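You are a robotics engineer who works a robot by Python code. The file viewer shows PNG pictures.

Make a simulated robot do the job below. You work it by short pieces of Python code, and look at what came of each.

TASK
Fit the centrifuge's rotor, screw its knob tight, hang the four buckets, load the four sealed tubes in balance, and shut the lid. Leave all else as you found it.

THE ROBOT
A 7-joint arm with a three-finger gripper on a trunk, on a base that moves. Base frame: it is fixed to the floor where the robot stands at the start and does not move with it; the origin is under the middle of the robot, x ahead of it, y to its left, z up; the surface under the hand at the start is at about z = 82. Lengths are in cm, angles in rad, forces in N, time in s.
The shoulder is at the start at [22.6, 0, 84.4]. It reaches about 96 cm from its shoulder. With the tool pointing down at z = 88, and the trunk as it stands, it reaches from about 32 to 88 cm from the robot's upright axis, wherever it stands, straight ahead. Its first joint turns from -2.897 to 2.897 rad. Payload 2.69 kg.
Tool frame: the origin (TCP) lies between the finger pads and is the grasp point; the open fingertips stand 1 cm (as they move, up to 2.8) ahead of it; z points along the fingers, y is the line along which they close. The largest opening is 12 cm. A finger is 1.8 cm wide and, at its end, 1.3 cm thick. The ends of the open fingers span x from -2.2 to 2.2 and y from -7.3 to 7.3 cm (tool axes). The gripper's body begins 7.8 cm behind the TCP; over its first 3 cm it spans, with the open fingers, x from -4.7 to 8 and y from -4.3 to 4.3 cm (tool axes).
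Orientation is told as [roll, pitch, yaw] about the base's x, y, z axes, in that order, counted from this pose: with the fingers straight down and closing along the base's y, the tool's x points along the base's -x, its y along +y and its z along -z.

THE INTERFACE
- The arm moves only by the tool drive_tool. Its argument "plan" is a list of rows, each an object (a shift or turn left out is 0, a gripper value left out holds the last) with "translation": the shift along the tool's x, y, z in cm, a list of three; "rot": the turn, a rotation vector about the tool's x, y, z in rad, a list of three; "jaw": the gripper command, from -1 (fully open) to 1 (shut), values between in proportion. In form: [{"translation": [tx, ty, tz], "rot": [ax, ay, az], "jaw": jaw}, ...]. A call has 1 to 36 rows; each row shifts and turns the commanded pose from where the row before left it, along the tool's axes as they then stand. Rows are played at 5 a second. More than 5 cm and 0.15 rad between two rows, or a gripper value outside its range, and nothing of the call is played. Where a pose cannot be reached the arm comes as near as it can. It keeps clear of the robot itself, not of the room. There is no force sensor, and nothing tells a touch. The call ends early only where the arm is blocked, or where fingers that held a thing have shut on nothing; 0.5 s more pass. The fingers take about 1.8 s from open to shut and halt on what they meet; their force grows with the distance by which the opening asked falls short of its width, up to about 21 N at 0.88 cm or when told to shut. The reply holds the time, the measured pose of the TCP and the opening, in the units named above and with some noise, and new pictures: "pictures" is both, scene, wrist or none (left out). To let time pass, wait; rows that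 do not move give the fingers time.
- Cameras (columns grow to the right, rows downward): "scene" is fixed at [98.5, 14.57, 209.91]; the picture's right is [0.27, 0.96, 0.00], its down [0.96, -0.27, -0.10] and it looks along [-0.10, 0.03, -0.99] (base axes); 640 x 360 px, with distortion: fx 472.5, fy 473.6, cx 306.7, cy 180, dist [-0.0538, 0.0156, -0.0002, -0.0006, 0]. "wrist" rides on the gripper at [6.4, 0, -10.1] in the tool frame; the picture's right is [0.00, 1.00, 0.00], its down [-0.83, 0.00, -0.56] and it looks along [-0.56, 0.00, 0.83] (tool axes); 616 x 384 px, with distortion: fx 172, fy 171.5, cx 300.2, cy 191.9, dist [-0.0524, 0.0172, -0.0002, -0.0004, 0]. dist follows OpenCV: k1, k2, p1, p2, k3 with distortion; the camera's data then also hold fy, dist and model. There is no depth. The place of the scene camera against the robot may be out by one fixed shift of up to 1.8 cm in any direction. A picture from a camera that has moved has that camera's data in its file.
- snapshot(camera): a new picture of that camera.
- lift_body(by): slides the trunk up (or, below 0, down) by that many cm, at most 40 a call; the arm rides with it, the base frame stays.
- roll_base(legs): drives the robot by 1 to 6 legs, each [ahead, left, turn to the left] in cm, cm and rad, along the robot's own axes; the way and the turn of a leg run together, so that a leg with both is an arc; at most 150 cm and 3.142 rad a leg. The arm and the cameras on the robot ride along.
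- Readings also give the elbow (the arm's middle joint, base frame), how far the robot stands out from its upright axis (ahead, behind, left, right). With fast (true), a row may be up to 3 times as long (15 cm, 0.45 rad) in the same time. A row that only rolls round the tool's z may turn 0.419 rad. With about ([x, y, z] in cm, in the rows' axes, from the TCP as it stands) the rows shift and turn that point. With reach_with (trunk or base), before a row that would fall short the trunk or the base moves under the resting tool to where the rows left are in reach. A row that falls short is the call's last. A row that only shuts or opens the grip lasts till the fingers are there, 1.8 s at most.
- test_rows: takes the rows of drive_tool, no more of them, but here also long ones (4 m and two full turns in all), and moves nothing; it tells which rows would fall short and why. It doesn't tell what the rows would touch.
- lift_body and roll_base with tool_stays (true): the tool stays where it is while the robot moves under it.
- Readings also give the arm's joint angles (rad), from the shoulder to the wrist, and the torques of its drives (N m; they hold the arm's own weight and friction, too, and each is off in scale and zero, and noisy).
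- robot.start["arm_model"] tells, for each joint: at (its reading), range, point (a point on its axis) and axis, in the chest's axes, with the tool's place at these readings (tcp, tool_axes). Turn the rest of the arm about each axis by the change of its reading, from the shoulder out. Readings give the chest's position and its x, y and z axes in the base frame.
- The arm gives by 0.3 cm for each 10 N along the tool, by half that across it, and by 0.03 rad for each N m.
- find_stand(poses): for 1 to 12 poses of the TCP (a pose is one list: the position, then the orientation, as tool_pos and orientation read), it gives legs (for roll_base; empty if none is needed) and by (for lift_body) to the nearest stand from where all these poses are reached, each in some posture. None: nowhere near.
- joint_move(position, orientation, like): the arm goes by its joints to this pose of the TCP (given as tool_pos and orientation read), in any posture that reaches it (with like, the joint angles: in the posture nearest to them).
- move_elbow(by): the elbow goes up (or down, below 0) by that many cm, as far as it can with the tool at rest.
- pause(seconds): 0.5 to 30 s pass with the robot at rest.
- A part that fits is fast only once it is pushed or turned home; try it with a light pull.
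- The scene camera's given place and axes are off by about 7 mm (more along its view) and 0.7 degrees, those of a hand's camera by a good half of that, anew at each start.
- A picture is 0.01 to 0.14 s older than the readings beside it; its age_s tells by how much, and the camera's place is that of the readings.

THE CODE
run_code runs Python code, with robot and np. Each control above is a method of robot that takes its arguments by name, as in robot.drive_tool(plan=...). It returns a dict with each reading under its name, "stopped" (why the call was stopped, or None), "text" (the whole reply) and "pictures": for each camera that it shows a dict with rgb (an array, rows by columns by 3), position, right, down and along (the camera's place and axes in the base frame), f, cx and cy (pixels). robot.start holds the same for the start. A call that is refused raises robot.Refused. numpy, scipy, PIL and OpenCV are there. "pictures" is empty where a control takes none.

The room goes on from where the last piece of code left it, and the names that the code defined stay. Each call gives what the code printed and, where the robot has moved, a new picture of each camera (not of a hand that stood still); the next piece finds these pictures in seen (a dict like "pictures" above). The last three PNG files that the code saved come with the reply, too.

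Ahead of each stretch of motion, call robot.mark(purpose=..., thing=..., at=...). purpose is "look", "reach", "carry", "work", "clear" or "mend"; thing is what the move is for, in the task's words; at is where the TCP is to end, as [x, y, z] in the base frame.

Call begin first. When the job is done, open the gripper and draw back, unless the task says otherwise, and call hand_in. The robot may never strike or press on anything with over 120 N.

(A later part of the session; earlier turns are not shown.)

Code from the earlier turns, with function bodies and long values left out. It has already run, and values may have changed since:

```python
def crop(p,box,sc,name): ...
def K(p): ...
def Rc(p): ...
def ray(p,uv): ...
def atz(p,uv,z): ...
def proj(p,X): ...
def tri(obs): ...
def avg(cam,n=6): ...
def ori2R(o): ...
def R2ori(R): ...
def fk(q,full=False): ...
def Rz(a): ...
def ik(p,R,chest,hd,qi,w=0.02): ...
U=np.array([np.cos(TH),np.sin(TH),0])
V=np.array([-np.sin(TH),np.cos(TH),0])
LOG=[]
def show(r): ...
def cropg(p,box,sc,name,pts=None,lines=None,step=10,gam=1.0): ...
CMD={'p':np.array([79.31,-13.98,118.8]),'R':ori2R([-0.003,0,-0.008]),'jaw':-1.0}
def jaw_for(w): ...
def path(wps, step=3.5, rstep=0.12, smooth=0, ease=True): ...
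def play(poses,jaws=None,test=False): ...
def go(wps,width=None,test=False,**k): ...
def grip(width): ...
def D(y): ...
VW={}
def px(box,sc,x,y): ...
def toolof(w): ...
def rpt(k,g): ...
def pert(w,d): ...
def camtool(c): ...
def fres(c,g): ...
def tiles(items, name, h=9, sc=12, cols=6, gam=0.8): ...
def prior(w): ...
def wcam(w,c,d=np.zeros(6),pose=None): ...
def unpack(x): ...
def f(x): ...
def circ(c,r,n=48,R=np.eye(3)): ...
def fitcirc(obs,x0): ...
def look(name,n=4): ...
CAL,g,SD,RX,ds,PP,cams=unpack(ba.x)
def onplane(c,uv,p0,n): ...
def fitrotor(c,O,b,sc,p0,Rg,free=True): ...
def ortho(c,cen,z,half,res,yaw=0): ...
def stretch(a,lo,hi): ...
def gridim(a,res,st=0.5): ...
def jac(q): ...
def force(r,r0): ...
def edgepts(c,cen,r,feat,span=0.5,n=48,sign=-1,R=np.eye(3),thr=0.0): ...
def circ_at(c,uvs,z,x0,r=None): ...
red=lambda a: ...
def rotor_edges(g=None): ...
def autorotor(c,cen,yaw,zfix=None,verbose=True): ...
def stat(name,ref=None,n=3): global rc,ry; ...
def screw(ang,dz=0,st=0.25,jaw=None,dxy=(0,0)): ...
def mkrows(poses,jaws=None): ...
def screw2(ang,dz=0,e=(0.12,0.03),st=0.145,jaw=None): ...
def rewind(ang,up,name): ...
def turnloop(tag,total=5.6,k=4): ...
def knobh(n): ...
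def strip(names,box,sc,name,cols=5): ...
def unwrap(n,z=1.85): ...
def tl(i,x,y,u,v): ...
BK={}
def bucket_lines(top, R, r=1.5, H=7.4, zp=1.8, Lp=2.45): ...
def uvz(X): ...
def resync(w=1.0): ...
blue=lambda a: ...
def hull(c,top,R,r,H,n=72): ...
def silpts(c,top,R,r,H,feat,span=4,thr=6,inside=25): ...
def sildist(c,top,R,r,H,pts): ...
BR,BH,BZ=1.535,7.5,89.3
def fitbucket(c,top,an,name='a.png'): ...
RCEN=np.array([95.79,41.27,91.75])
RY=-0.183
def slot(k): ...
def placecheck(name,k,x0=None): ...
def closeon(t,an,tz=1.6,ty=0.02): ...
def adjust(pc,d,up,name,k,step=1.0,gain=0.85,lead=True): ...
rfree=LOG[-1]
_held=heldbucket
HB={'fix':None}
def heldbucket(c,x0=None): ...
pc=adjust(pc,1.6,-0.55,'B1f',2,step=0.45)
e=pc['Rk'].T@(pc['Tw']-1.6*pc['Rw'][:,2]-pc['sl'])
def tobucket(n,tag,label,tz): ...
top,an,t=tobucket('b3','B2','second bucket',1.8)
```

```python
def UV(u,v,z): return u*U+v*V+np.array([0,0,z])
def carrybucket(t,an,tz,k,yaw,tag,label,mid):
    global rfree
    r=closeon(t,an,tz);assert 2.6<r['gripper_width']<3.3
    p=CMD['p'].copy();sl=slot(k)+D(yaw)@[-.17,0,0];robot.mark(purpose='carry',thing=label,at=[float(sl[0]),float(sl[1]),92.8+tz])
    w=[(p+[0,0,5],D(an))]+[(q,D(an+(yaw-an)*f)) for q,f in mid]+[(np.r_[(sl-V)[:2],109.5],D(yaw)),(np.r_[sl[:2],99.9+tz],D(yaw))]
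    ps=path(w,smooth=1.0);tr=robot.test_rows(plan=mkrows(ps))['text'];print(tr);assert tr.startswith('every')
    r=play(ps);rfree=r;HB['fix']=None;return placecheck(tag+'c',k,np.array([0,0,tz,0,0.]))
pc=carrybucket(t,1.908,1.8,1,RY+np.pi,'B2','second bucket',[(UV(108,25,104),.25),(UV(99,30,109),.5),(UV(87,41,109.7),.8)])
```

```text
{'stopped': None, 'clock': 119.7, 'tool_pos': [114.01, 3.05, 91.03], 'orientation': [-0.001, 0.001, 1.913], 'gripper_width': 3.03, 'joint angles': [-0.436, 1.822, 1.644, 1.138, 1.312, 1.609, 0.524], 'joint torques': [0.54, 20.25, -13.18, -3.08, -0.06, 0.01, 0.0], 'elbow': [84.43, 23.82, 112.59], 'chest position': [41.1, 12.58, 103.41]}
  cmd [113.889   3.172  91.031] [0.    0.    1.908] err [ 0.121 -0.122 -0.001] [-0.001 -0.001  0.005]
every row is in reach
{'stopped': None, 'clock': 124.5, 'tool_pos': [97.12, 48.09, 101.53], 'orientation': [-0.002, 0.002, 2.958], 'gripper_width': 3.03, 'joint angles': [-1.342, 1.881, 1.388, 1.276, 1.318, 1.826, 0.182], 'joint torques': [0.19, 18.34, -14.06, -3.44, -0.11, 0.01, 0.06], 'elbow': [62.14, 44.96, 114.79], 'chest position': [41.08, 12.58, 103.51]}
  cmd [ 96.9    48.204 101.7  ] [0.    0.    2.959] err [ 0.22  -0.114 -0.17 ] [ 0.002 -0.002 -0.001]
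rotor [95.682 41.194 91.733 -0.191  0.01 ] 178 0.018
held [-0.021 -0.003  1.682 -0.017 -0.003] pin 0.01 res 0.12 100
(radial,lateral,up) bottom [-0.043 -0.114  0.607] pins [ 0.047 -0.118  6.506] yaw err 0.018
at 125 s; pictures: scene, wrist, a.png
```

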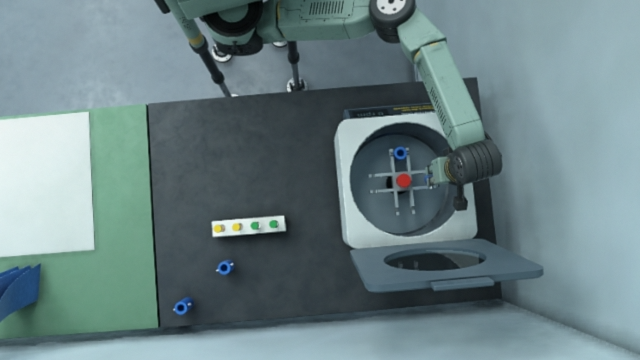

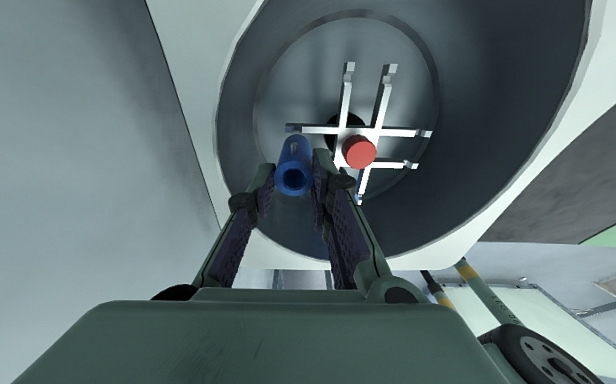

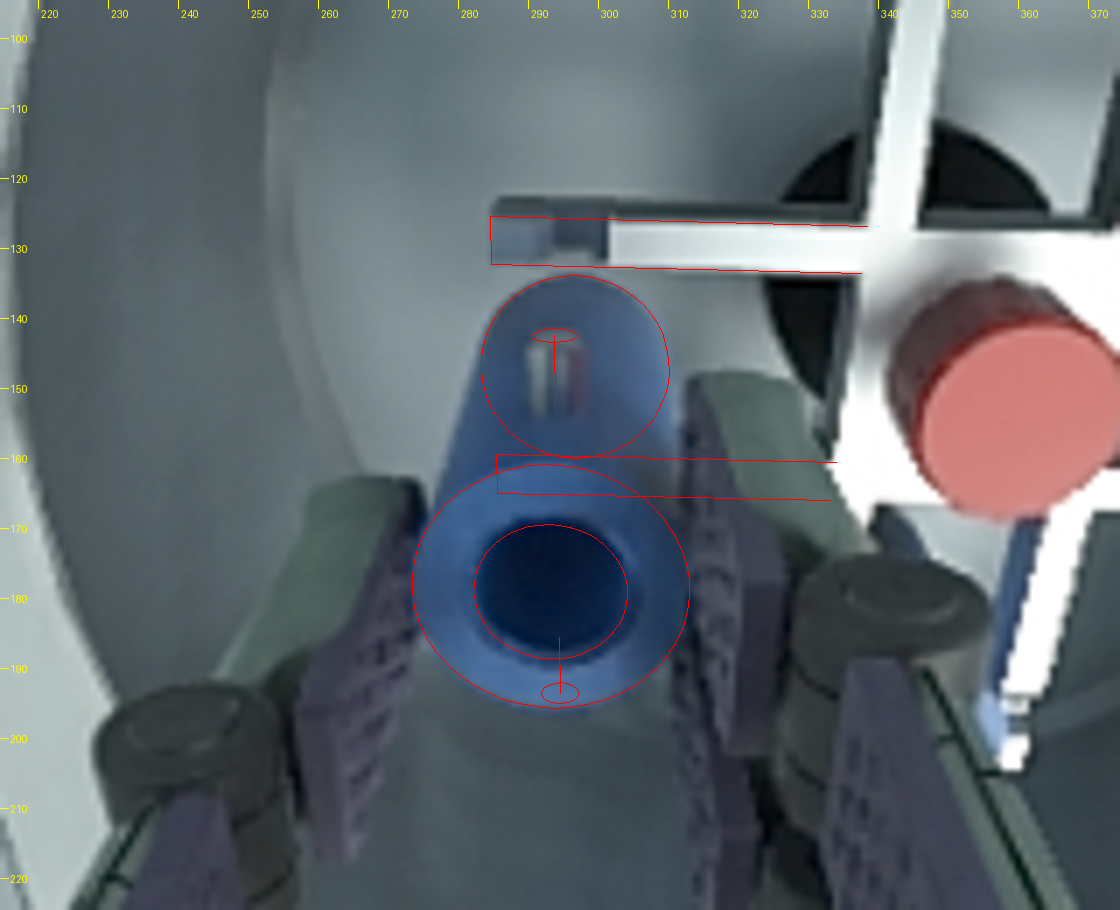

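```python
def relp(pc,d): return pc['Rk'].T@(pc['Tw']-d*pc['Rw'][:,2]-pc['sl'])
def insert(pc,tag,k):
    pc=adjust(pc,BH,-0.5,tag+'d',k,step=0.5)
    assert abs(relp(pc,BH)[1])<0.2 and force(LOG[-1],rfree)[2]<4
    HB['fix']=HB['last'];return adjust(pc,1.6,0.6,tag+'e',k,step=1.0)
pc['ye']*=0.6
pc=insert(pc,'B2',1)
```

```text
{'stopped': None, 'clock': 125.5, 'tool_pos': [96.86, 48.24, 100.3], 'orientation': [-0.002, 0.002, 2.958], 'gripper_width': 3.03, 'joint angles': [-1.356, 1.868, 1.393, 1.304, 1.325, 1.81, 0.171], 'joint torques': [1.09, 18.59, -14.1, -3.41, -0.18, 0.14, 0.07], 'elbow': [62.05, 45.09, 114.82], 'chest position': [41.08, 12.59, 103.51]}
  cmd [ 96.812  48.258 100.593] [0.    0.    2.951] err [ 0.048 -0.018 -0.293] [ 0.002 -0.002  0.007]
force [-0.389  0.669 -0.522]
rotor [95.648 41.3   91.655 -0.191  0.008] 171 0.017
held [-0.039 -0.006  1.704 -0.018 -0.002] pin 0.01 res 0.12 89
(radial,lateral,up) bottom [-0.096  0.111 -0.491] pins [-0.     0.116  5.408] yaw err 0.019
{'stopped': None, 'clock': 127.0, 'tool_pos': [97.04, 48.03, 95.7], 'orientation': [0.0, 0.002, 2.938], 'gripper_width': 3.03, 'joint angles': [-1.375, 1.803, 1.436, 1.374, 1.367, 1.744, 0.162], 'joint torques': [0.83, 18.18, -14.48, -3.31, -0.07, 0.01, 0.0], 'elbow': [61.36, 45.89, 112.19], 'chest position': [41.08, 12.58, 103.51]}
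  cmd [96.909 48.239 95.785] [0.    0.    2.938] err [ 0.131 -0.209 -0.085] [-0.    -0.002  0.   ]
force [-0.544  0.526 -0.15 ]
rotor [95.687 41.196 91.845 -0.199  0.004] 157 0.015
(radial,lateral,up) bottom [-0.174 -0.013 -5.416] pins [-0.07  -0.01   0.483] yaw err 0.007
at 127 s; pictures: scene, wrist, a.png
```

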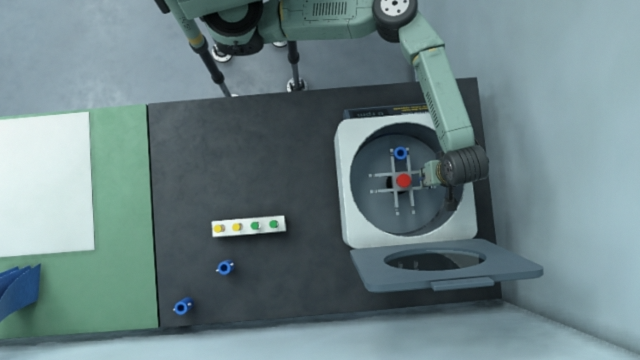

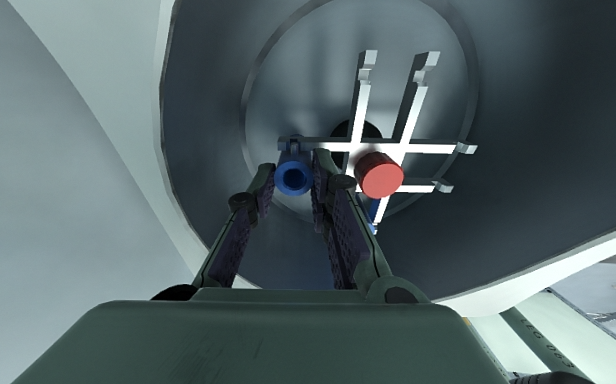

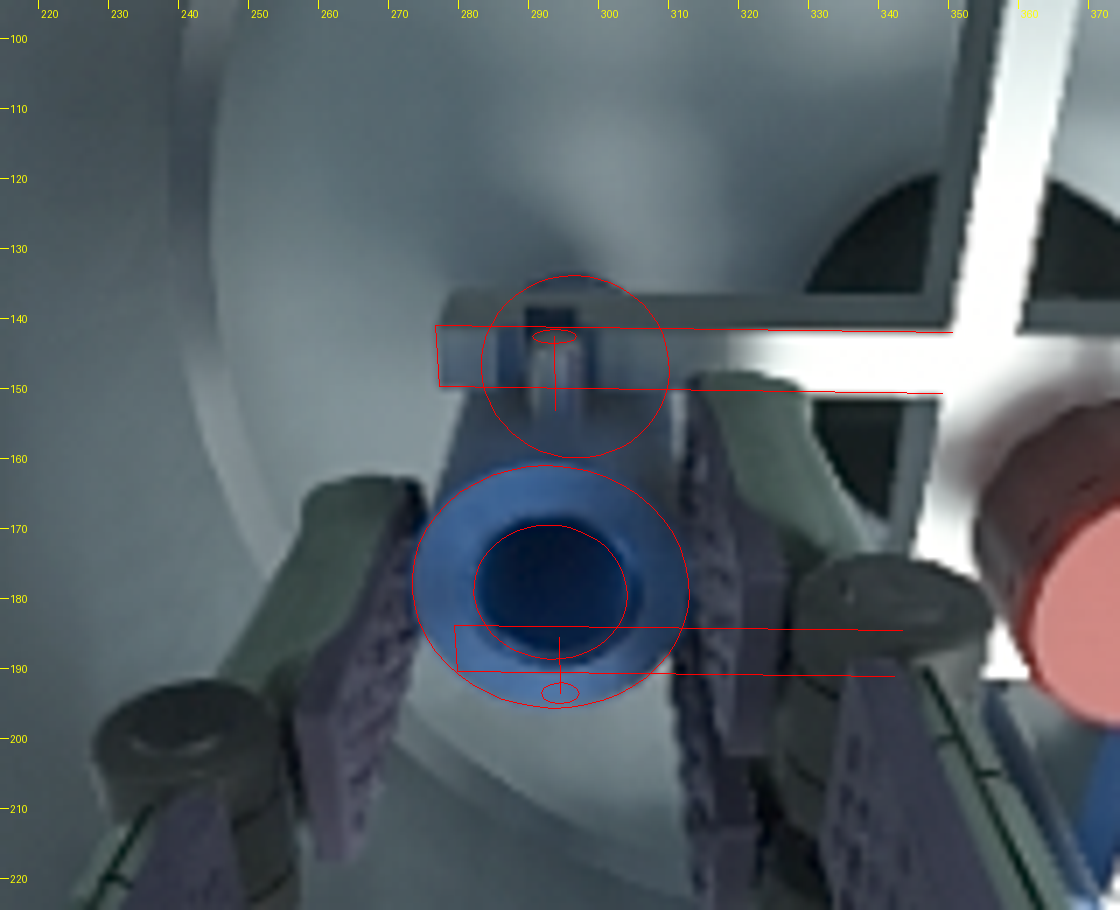

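```python
def seat(pc,tag,k,depth,label):
    global RY
    pc=adjust(pc,1.6,-depth,tag+'f',k,step=0.45);e=relp(pc,1.6)
    assert abs(e[0])<0.2 and e[2]<-0.25
    robot.mark(purpose='clear',thing=label,at=[float(CMD['p'][0]),float(CMD['p'][1]),102.5])
    r=grip(4.5);c=look(tag+'g');cropg(c,(215,95,375,225),7,'b.png',gam=.7);RY=autorotor(c,RCEN+c['tR']@[-.14,0,0],RY)[1];return pc
RY=-0.195
pc=seat(pc,'B2',1,0.45,'second bucket')
```

```text
{'stopped': None, 'clock': 127.8, 'tool_pos': [97.16, 48.17, 94.83], 'orientation': [-0.002, 0.005, 2.938], 'gripper_width': 3.03, 'joint angles': [-1.381, 1.794, 1.442, 1.382, 1.374, 1.731, 0.161], 'joint torques': [1.77, 16.05, -12.04, -1.23, -0.38, 0.26, 0.0], 'elbow': [61.44, 46.22, 111.71], 'chest position': [41.07, 12.58, 103.52]}
  cmd [96.912 48.3   94.852] [0.    0.    2.933] err [ 0.248 -0.13  -0.022] [ 0.001 -0.005  0.005]
force [0.665 3.886 5.965]
rotor [95.812 41.314 91.809 -0.198  0.002] 154 0.016
(radial,lateral,up) bottom [-0.133 -0.028 -6.168] pins [-0.038 -0.009 -0.268] yaw err 0.007
{'stopped': None, 'clock': 128.6, 'tool_pos': [97.13, 48.19, 94.81], 'orientation': [0.0, 0.006, 2.932], 'gripper_width': 4.43, 'joint angles': [-1.381, 1.792, 1.442, 1.382, 1.374, 1.731, 0.168], 'joint torques': [1.27, 16.56, -12.41, -1.75, -0.43, 0.24, 0.02], 'elbow': [61.44, 46.22, 111.71], 'chest position': [41.06, 12.58, 103.51]}
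  cmd [96.912 48.3   94.852] [0.    0.    2.933] err [ 0.218 -0.11  -0.042] [-0.001 -0.006 -0.001]
rotor [95.798 41.26  91.838 -0.199  0.005] 166 0.013
at 129 s; pictures: scene, wrist, a.png, b.png
```

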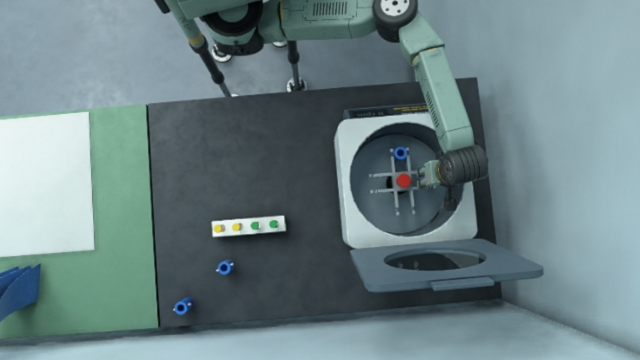

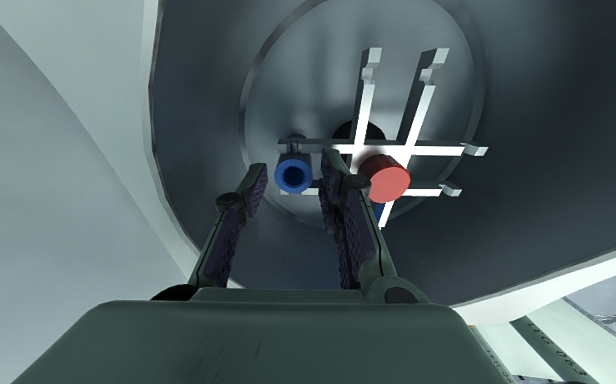

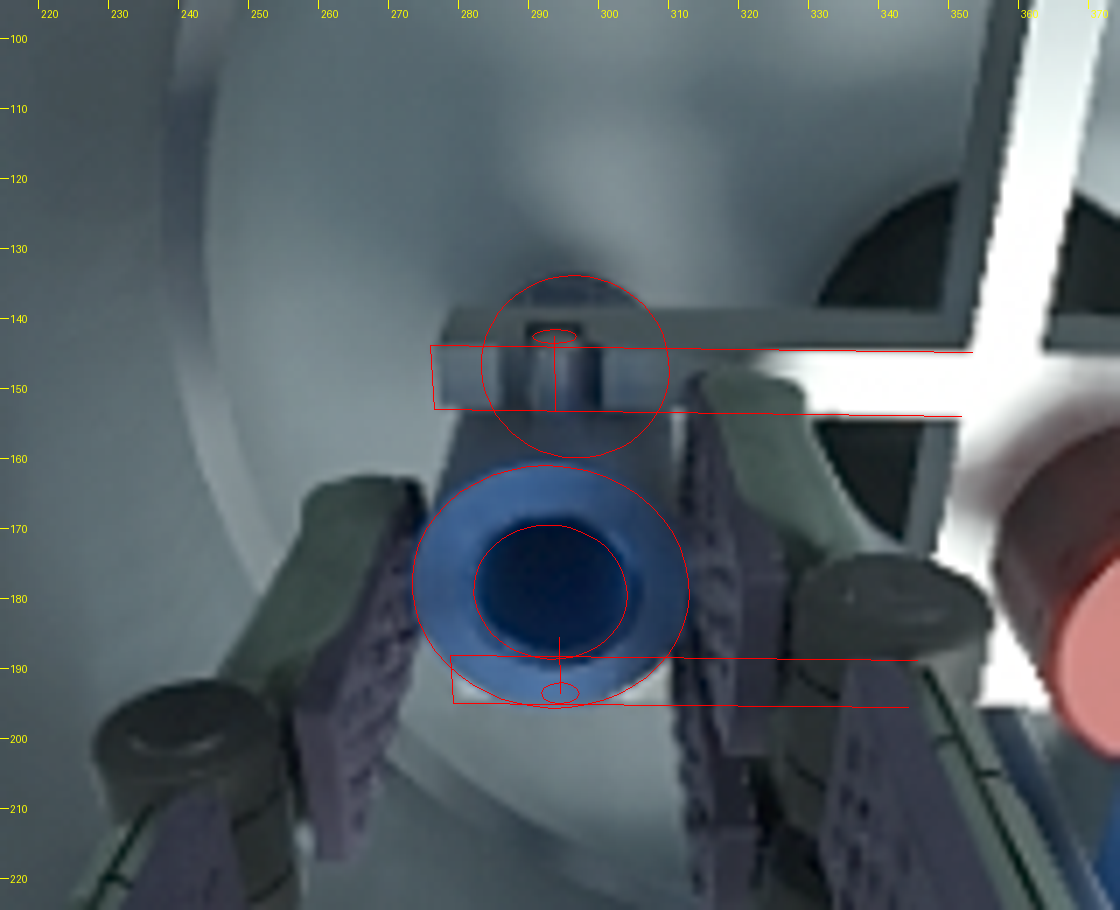

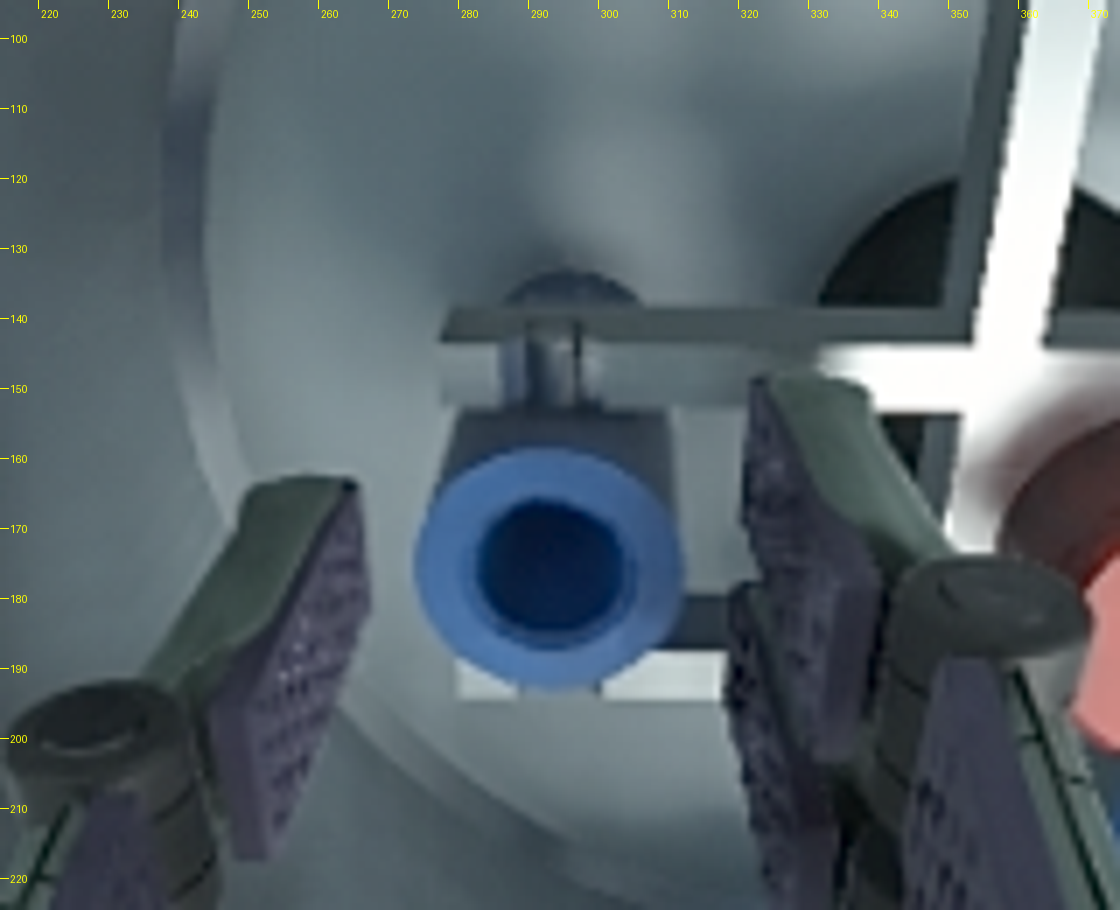

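```python
top,an,t=tobucket('b2','B3','third bucket',1.65)
assert np.abs(t[:2]).max()<0.4
pc=carrybucket(t,an,1.65,3,RY+np.pi,'B3','third bucket',[(UV(102,14,104),.3),(UV(95,26,109),.6),(UV(87,40,109.7),.9)])
```

```text
every row is in reach
{'stopped': None, 'clock': 133.6, 'tool_pos': [104.93, -7.93, 93.96], 'orientation': [-0.006, 0.0, 1.676], 'gripper_width': 5.17, 'joint angles': [-0.377, 1.836, 1.51, 1.415, 1.319, 1.669, 0.4], 'joint torques': [0.11, 17.65, -14.88, -3.12, -0.01, -0.02, 0.0], 'elbow': [84.6, 21.77, 113.18], 'chest position': [41.07, 12.58, 103.51]}
  cmd [104.673  -7.7    94.3  ] [0.    0.    1.676] err [ 0.257 -0.23  -0.34 ] [ 0.001 -0.006 -0.   ]
bucket [104.519  -7.699  89.3  ] 1.696 in tool [-0.309  0.45   4.634] res 0.14
{'stopped': None, 'clock': 134.6, 'tool_pos': [104.43, -7.73, 91.01], 'orientation': [0.0, -0.002, 1.696], 'gripper_width': 4.44, 'joint angles': [-0.396, 1.803, 1.539, 1.468, 1.344, 1.627, 0.356], 'joint torques': [0.41, 18.02, -15.08, -3.59, -0.12, 0.15, 0.05], 'elbow': [85.19, 22.47, 111.76], 'chest position': [41.08, 12.58, 103.51]}
  cmd [104.345  -7.553  91.144] [0.    0.    1.696] err [ 0.085 -0.177 -0.134] [ 0.002  0.    -0.   ]
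bucket [104.534  -7.663  89.3  ] 1.696 in tool [-0.086 -0.059  1.742] res 0.16
{'stopped': None, 'clock': 135.6, 'tool_pos': [104.63, -7.55, 91.04], 'orientation': [0.0, -0.002, 1.696], 'gripper_width': 3.06, 'joint angles': [-0.4, 1.803, 1.539, 1.468, 1.344, 1.627, 0.36], 'joint torques': [0.05, 17.41, -14.94, -3.0, -0.07, 0.03, 0.06], 'elbow': [85.02, 22.85, 111.89], 'chest position': [41.08, 12.58, 103.5]}
  cmd [104.405  -7.467  91.061] [0.    0.    1.696] err [ 0.225 -0.083 -0.021] [ 0.002  0.    -0.   ]
every row is in reach
{'stopped': None, 'clock': 139.9, 'tool_pos': [94.36, 34.41, 101.55], 'orientation': [0.002, 0.0, 2.942], 'gripper_width': 3.06, 'joint angles': [-1.388, 1.904, 1.295, 1.691, 1.196, 1.789, -0.201], 'joint torques': [0.5, 15.4, -15.16, -5.06, -0.14, 0.15, 0.06], 'elbow': [60.96, 44.99, 116.06], 'chest position': [41.09, 12.59, 103.51]}
  cmd [ 94.235  34.422 101.55 ] [0.    0.    2.943] err [ 0.125 -0.012 -0.   ] [-0.002  0.    -0.001]
rotor [95.743 41.329 91.563 -0.194 -0.003] 182 0.013
held [ 0.201 -0.014  1.625 -0.011 -0.009] pin 0.03 res 0.12 106
(radial,lateral,up) bottom [0.137 0.131 0.88 ] pins [0.061 0.181 6.78 ] yaw err 0.026
at 140 s; pictures: scene, wrist, b.png, a.png
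```

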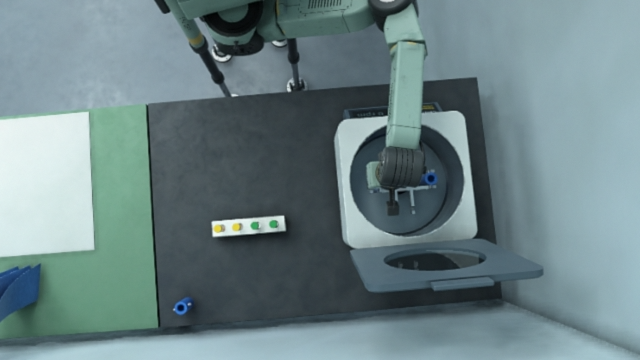

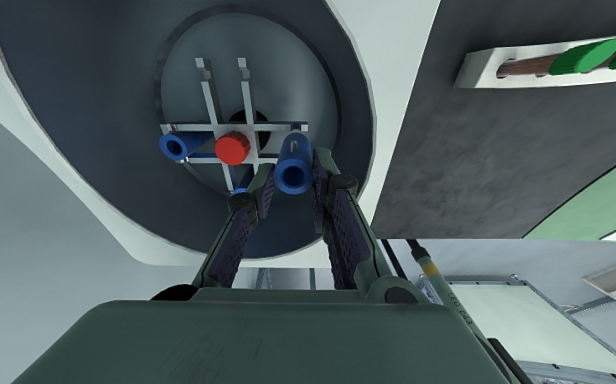

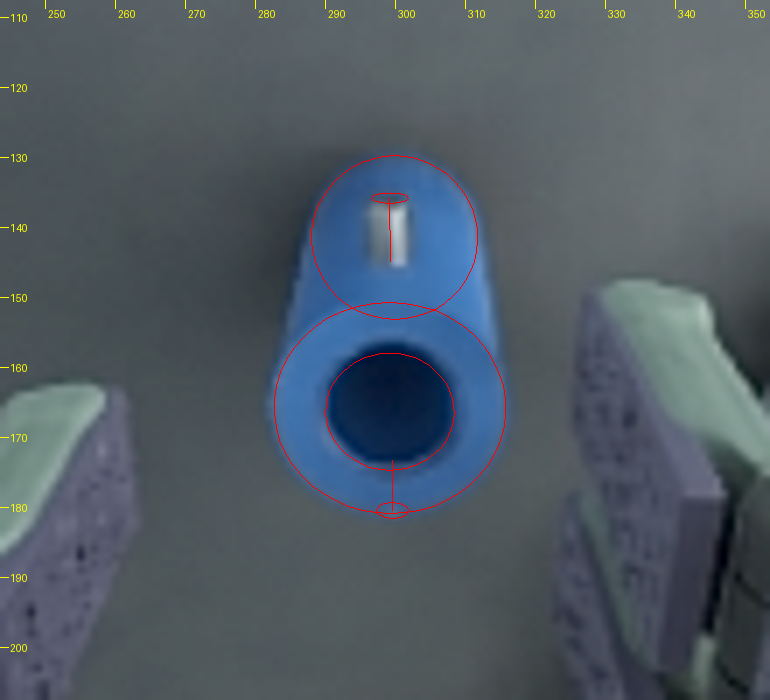

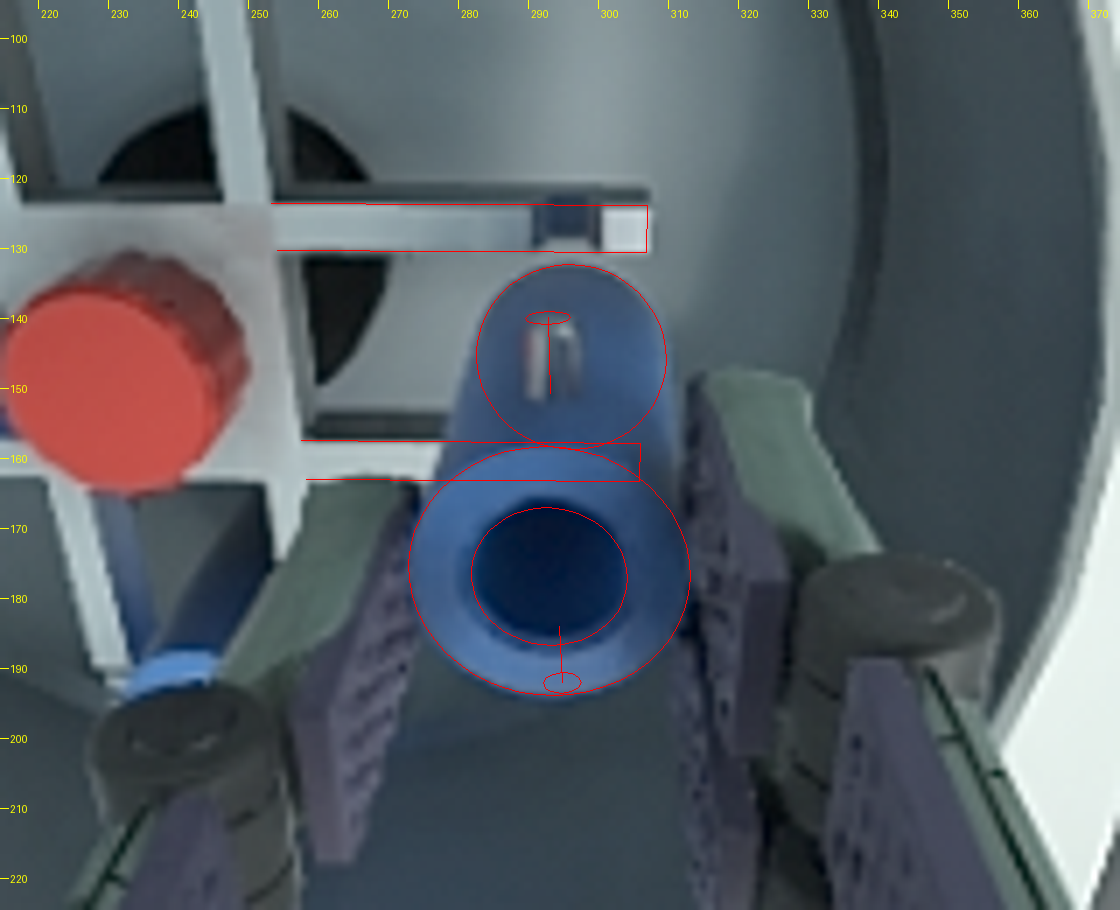

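```python
pc=insert(pc,'B3',3)
assert abs(relp(pc,1.6)[0])<0.3
pc=seat(pc,'B3',3,0.5,'third bucket')
```

```text
{'stopped': None, 'clock': 140.8, 'tool_pos': [94.25, 34.67, 100.19], 'orientation': [0.0, -0.001, 2.924], 'gripper_width': 3.06, 'joint angles': [-1.395, 1.885, 1.309, 1.71, 1.215, 1.773, -0.185], 'joint torques': [0.09, 14.92, -15.2, -4.42, -0.04, -0.04, 0.04], 'elbow': [61.02, 45.24, 115.54], 'chest position': [41.09, 12.58, 103.5]}
  cmd [ 94.148  34.558 100.17 ] [0.    0.    2.925] err [0.102 0.112 0.02 ] [ 0.     0.001 -0.001]
force [0.346 0.329 1.548]
rotor [95.69  41.36  91.62  -0.192 -0.002] 171 0.011
held [ 0.18  -0.015  1.644 -0.011  0.003] pin 0.03 res 0.09 90
(radial,lateral,up) bottom [-0.085  0.066 -0.551] pins [-0.151  0.057  5.348] yaw err 0.007
{'stopped': None, 'clock': 142.2, 'tool_pos': [94.06, 34.52, 95.44], 'orientation': [0.002, 0.0, 2.916], 'gripper_width': 3.06, 'joint angles': [-1.408, 1.81, 1.36, 1.785, 1.288, 1.719, -0.208], 'joint torques': [0.27, 14.73, -15.49, -3.87, -0.14, -0.01, 0.06], 'elbow': [60.48, 46.37, 112.87], 'chest position': [41.14, 12.58, 103.58]}
  cmd [94.076 34.441 95.421] [0.   0.   2.92] err [-0.016  0.079  0.019] [-0.002  0.    -0.004]
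force [1.078 1.218 1.52 ]
rotor [95.657 41.415 91.572 -0.193 -0.005] 160 0.014
(radial,lateral,up) bottom [ 0.18   0.027 -5.277] pins [0.107 0.008 0.622] yaw err -0.001
{'stopped': None, 'clock': 143.1, 'tool_pos': [94.1, 34.5, 94.5], 'orientation': [0.002, 0.0, 2.918], 'gripper_width': 3.06, 'joint angles': [-1.41, 1.798, 1.375, 1.796, 1.304, 1.703, -0.211], 'joint torques': [0.27, 14.48, -13.16, -3.42, -0.03, 0.02, 0.03], 'elbow': [60.59, 46.59, 112.36], 'chest position': [41.14, 12.58, 103.58]}
  cmd [94.086 34.532 94.299] [0.    0.    2.921] err [ 0.014 -0.032  0.201] [-0.002  0.    -0.003]
force [0.927 1.288 5.83 ]
rotor [95.716 41.316 91.774 -0.196 -0.007] 169 0.007
(radial,lateral,up) bottom [ 0.095  0.018 -6.422] pins [ 0.021  0.    -0.522] yaw err 0.004
{'stopped': None, 'clock': 144.1, 'tool_pos': [94.15, 34.39, 94.34], 'orientation': [0.0, 0.002, 2.918], 'gripper_width': 4.53, 'joint angles': [-1.412, 1.796, 1.377, 1.799, 1.306, 1.702, -0.211], 'joint torques': [0.58, 14.84, -14.88, -3.75, -0.11, 0.07, 0.04], 'elbow': [60.4, 46.25, 112.44], 'chest position': [41.14, 12.58, 103.58]}
  cmd [94.086 34.532 94.299] [0.    0.    2.921] err [ 0.064 -0.142  0.041] [-0.    -0.002 -0.003]
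rotor [95.732 41.285 91.733 -0.196 -0.003] 181 0.012
at 144 s; pictures: scene, wrist, a.png, b.png
```

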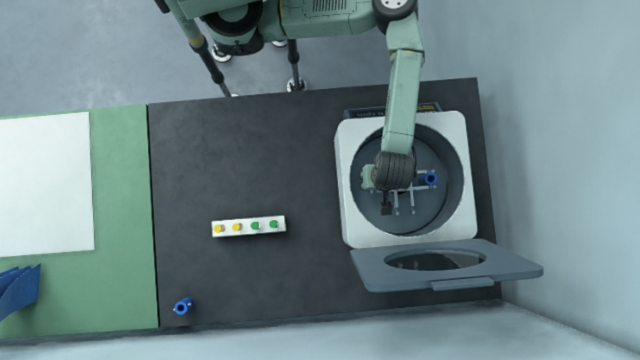

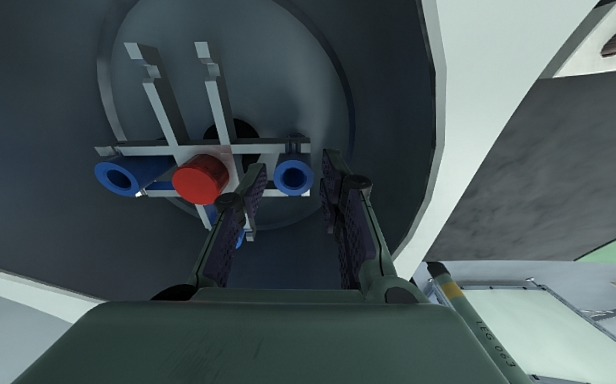

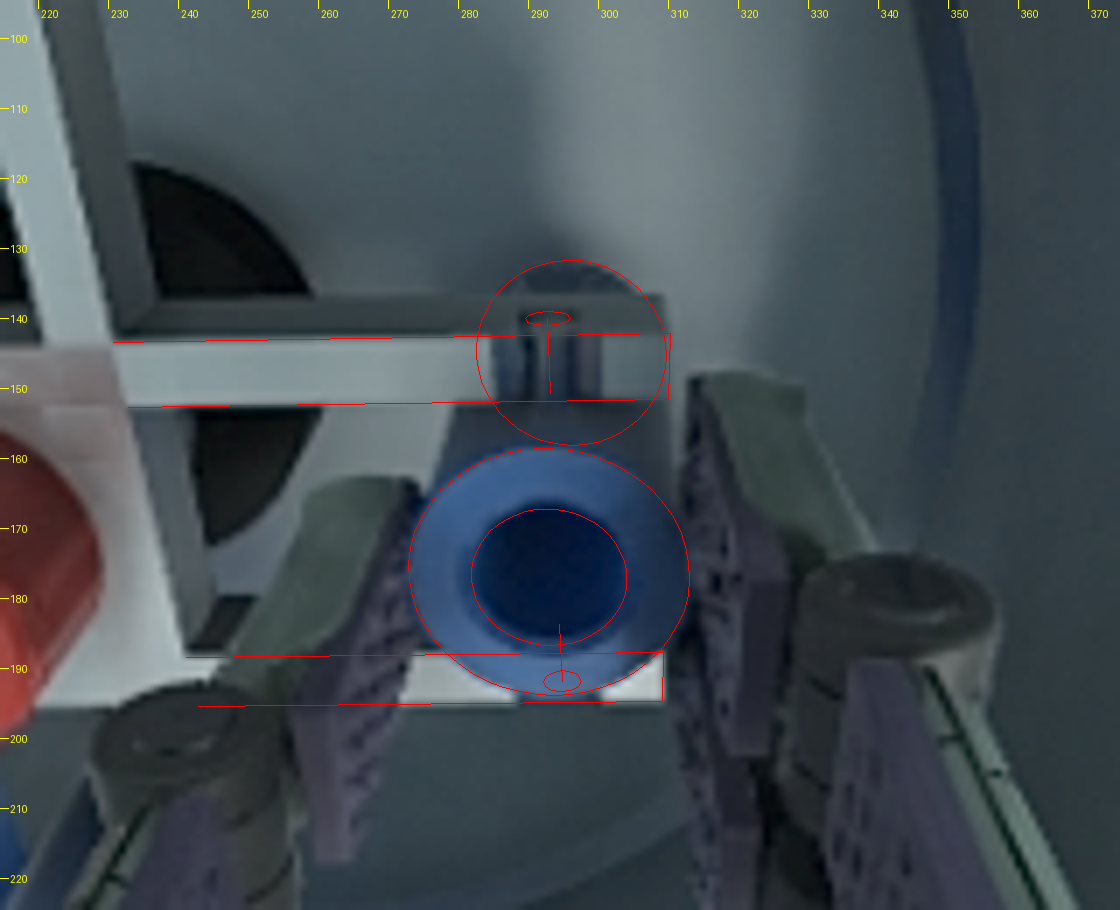

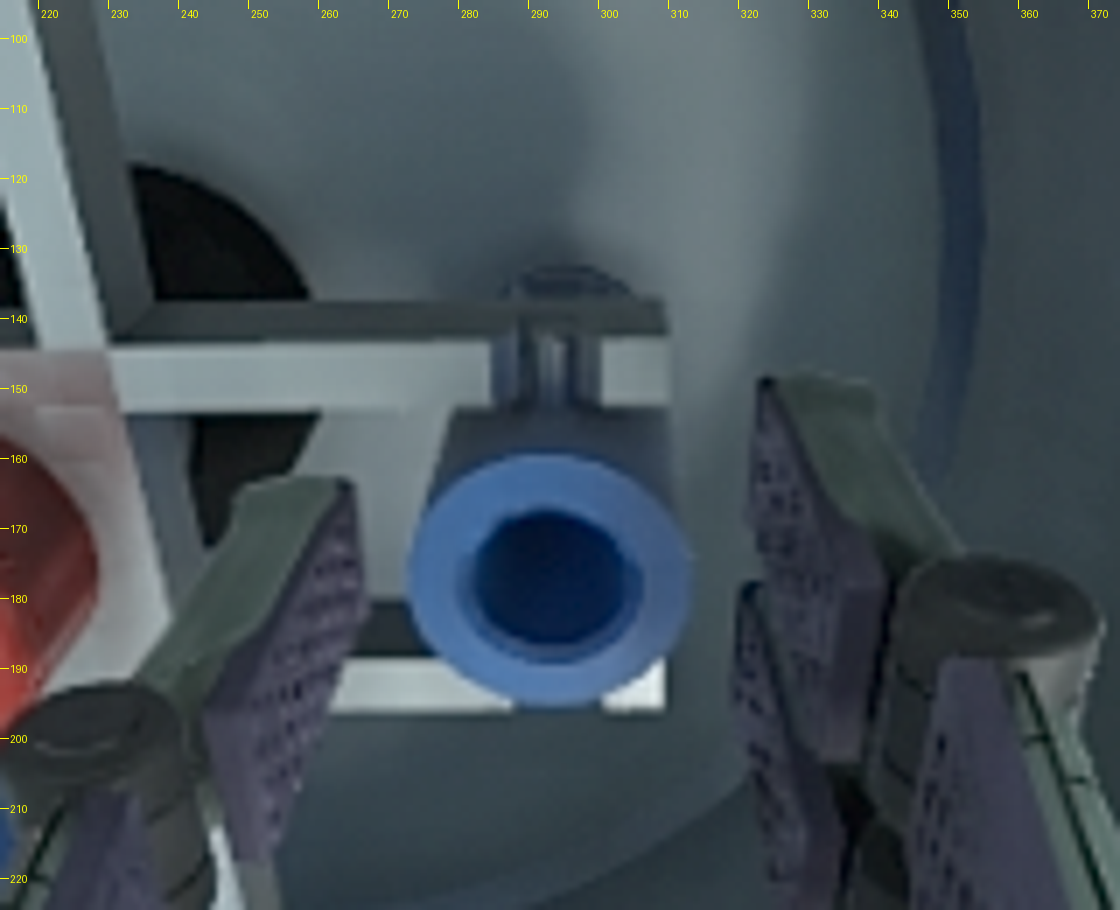

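```python
top,an,t=tobucket('b4','B4','fourth bucket',1.95)
assert np.abs(t[:2]).max()<0.4
pc=carrybucket(t,an,1.95,0,RY+np.pi/2,'B4','fourth bucket',[(UV(108,5,103),.15),(UV(97,20,109),.5),(UV(90,40,109.8),.85)])
```

```text
every row is in reach
{'stopped': None, 'clock': 149.0, 'tool_pos': [111.29, -20.84, 94.35], 'orientation': [-0.002, -0.001, 1.651], 'gripper_width': 5.22, 'joint angles': [0.152, 1.799, 1.599, 0.677, 1.405, 1.731, 0.644], 'joint torques': [0.12, 23.19, -9.62, -2.04, -0.08, 0.0, 0.0], 'elbow': [85.18, 3.58, 111.69], 'chest position': [41.13, 12.58, 103.58]}
  cmd [111.429 -20.789  94.3  ] [0.    0.    1.652] err [-0.139 -0.051  0.05 ] [ 0.001 -0.002 -0.001]
bucket [111.333 -20.826  89.3  ] 1.642 in tool [-0.06   0.014  5.034] res 0.15
{'stopped': None, 'clock': 149.9, 'tool_pos': [111.5, -20.61, 91.23], 'orientation': [-0.002, 0.0, 1.642], 'gripper_width': 4.46, 'joint angles': [0.127, 1.759, 1.609, 0.728, 1.417, 1.684, 0.632], 'joint torques': [0.76, 22.41, -9.83, -2.29, -0.11, 0.06, 0.05], 'elbow': [85.77, 4.51, 110.1], 'chest position': [41.14, 12.58, 103.58]}
  cmd [111.344 -20.752  91.241] [0.    0.    1.642] err [ 0.156  0.142 -0.011] [ 0.    -0.002  0.   ]
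bucket [111.327 -20.649  89.3  ] 1.642 in tool [-0.075  0.208  1.947] res 0.15
{'stopped': None, 'clock': 150.7, 'tool_pos': [111.28, -20.81, 91.15], 'orientation': [-0.002, -0.002, 1.642], 'gripper_width': 3.04, 'joint angles': [0.117, 1.759, 1.607, 0.749, 1.415, 1.682, 0.62], 'joint torques': [0.2, 22.98, -10.27, -2.27, -0.11, 0.14, 0.01], 'elbow': [85.65, 4.77, 110.07], 'chest position': [41.14, 12.58, 103.58]}
  cmd [111.171 -20.697  91.244] [0.    0.    1.642] err [ 0.109 -0.113 -0.094] [ 0.002 -0.002  0.   ]
every row is in reach
{'stopped': None, 'clock': 156.0, 'tool_pos': [102.92, 40.07, 101.7], 'orientation': [0.005, 0.001, 1.378], 'gripper_width': 3.04, 'joint angles': [-1.15, 1.871, 1.375, 1.243, 1.339, 1.85, 1.6], 'joint torques': [0.46, 18.9, -14.21, -2.42, -0.01, 0.2, -0.01], 'elbow': [68.62, 42.4, 114.81], 'chest position': [41.14, 12.59, 103.59]}
  cmd [102.708  40.066 101.85 ] [0.    0.    1.374] err [ 0.212  0.004 -0.15 ] [-0.     0.005  0.004]
rotor [95.804 41.418 91.694 -0.198 -0.005] 169 0.013
held [-0.012 -0.005  1.966 -0.007  0.003] pin 0.01 res 0.07 108
(radial,lateral,up) bottom [ 0.156 -0.015  0.603] pins [0.226 0.014 6.502] yaw err 0.016
at 156 s; pictures: scene, wrist, b.png, a.png
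```

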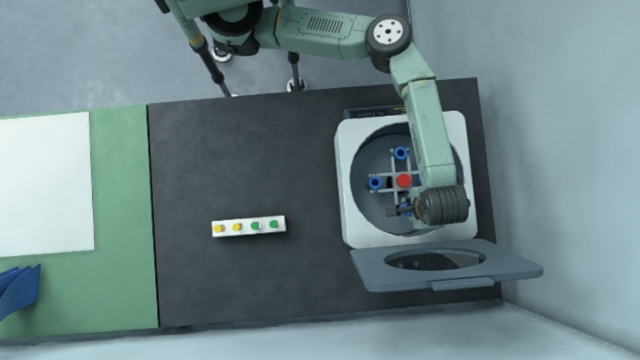

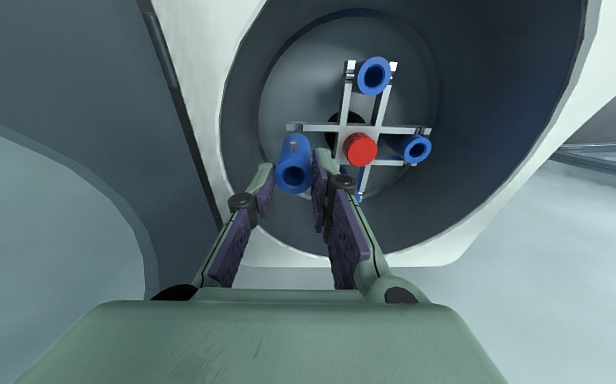

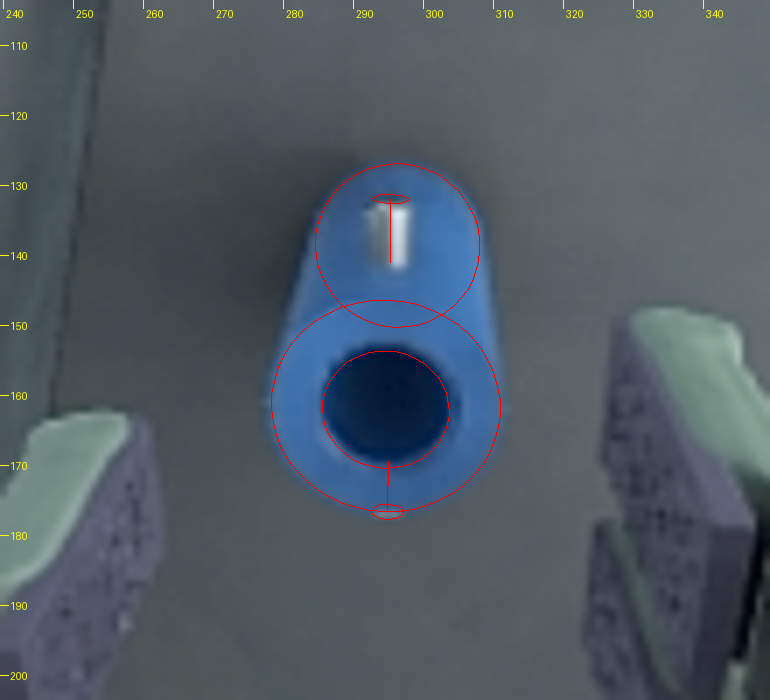

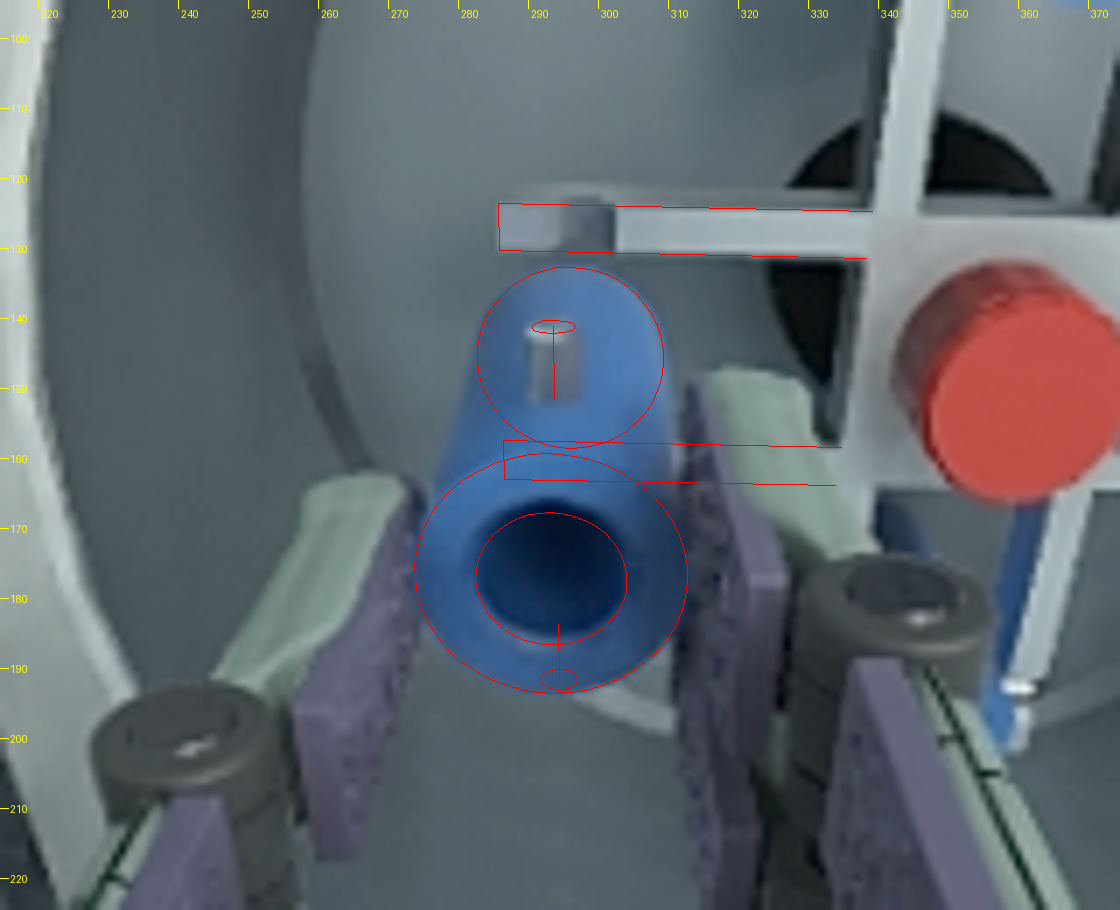

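```python
pc=insert(pc,'B4',0)
assert abs(relp(pc,1.6)[0])<0.3
pc=seat(pc,'B4',0,0.42,'fourth bucket')
for n,box,sc,fn in[('B2b',(370,90,616,300),5,'a.png'),('B1a',(0,20,230,210),5,'c.png')]: cropg(wcam(VW[n],CAL),box,sc,fn,step=20)
```

```text
{'stopped': None, 'clock': 157.0, 'tool_pos': [102.76, 39.93, 100.71], 'orientation': [0.007, 0.001, 1.363], 'gripper_width': 3.04, 'joint angles': [-1.161, 1.857, 1.381, 1.267, 1.346, 1.836, 1.606], 'joint torques': [0.85, 18.97, -14.22, -2.95, -0.08, 0.07, 0.02], 'elbow': [68.18, 42.26, 114.41], 'chest position': [41.15, 12.59, 103.58]}
  cmd [102.58   40.105 100.747] [0.    0.    1.363] err [ 0.18  -0.175 -0.037] [ 0.     0.007 -0.   ]
force [-1.069 -0.365 -0.476]
rotor [95.816 41.295 91.734 -0.199 -0.003] 166 0.014
held [-0.002 -0.006  1.953 -0.007 -0.   ] pin 0.0 res 0.09 108
(radial,lateral,up) bottom [-0.028  0.01  -0.458] pins [0.051 0.018 5.442] yaw err -0.008
{'stopped': None, 'clock': 159.0, 'tool_pos': [102.57, 40.16, 95.88], 'orientation': [0.007, 0.001, 1.363], 'gripper_width': 3.04, 'joint angles': [-1.194, 1.791, 1.419, 1.347, 1.384, 1.77, 1.581], 'joint torques': [1.07, 18.56, -14.72, -2.77, -0.05, 0.12, 0.06], 'elbow': [67.64, 43.34, 111.52], 'chest position': [41.14, 12.58, 103.58]}
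  cmd [102.535  40.099  95.906] [0.    0.    1.368] err [ 0.035  0.061 -0.026] [ 0.     0.007 -0.005]
force [-0.991 -0.16  -0.299]
rotor [95.82  41.304 91.795 -0.193 -0.007] 158 0.01
(radial,lateral,up) bottom [-0.251  0.126 -5.358] pins [-0.173  0.132  0.541] yaw err -0.013
{'stopped': None, 'clock': 160.0, 'tool_pos': [102.71, 40.11, 94.97], 'orientation': [0.003, 0.002, 1.378], 'gripper_width': 3.04, 'joint angles': [-1.194, 1.778, 1.429, 1.36, 1.393, 1.754, 1.56], 'joint torques': [1.01, 18.35, -13.6, -2.63, -0.01, 0.28, -0.02], 'elbow': [67.46, 43.7, 111.23], 'chest position': [41.14, 12.58, 103.58]}
  cmd [102.658  39.961  94.945] [0.    0.    1.378] err [0.052 0.149 0.025] [-0.001  0.003  0.   ]
force [-0.507  0.034  1.149]
rotor [95.834 41.4   91.817 -0.192 -0.001] 152 0.01
(radial,lateral,up) bottom [-0.056 -0.027 -6.294] pins [-0.001 -0.017 -0.394] yaw err 0.0
{'stopped': None, 'clock': 160.8, 'tool_pos': [102.71, 40.11, 94.96], 'orientation': [0.005, 0.0, 1.378], 'gripper_width': 4.49, 'joint angles': [-1.194, 1.778, 1.429, 1.358, 1.393, 1.756, 1.56], 'joint torques': [0.49, 18.07, -14.4, -2.31, -0.1, 0.08, 0.03], 'elbow': [67.46, 43.7, 111.23], 'chest position': [41.14, 12.58, 103.58]}
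  cmd [102.658  39.961  94.945] [0.    0.    1.378] err [0.052 0.149 0.015] [0.001 0.005 0.   ]
rotor [95.839 41.396 91.837 -0.193 -0.001] 158 0.008
at 161 s; pictures: scene, wrist, b.png, a.png, c.png
```

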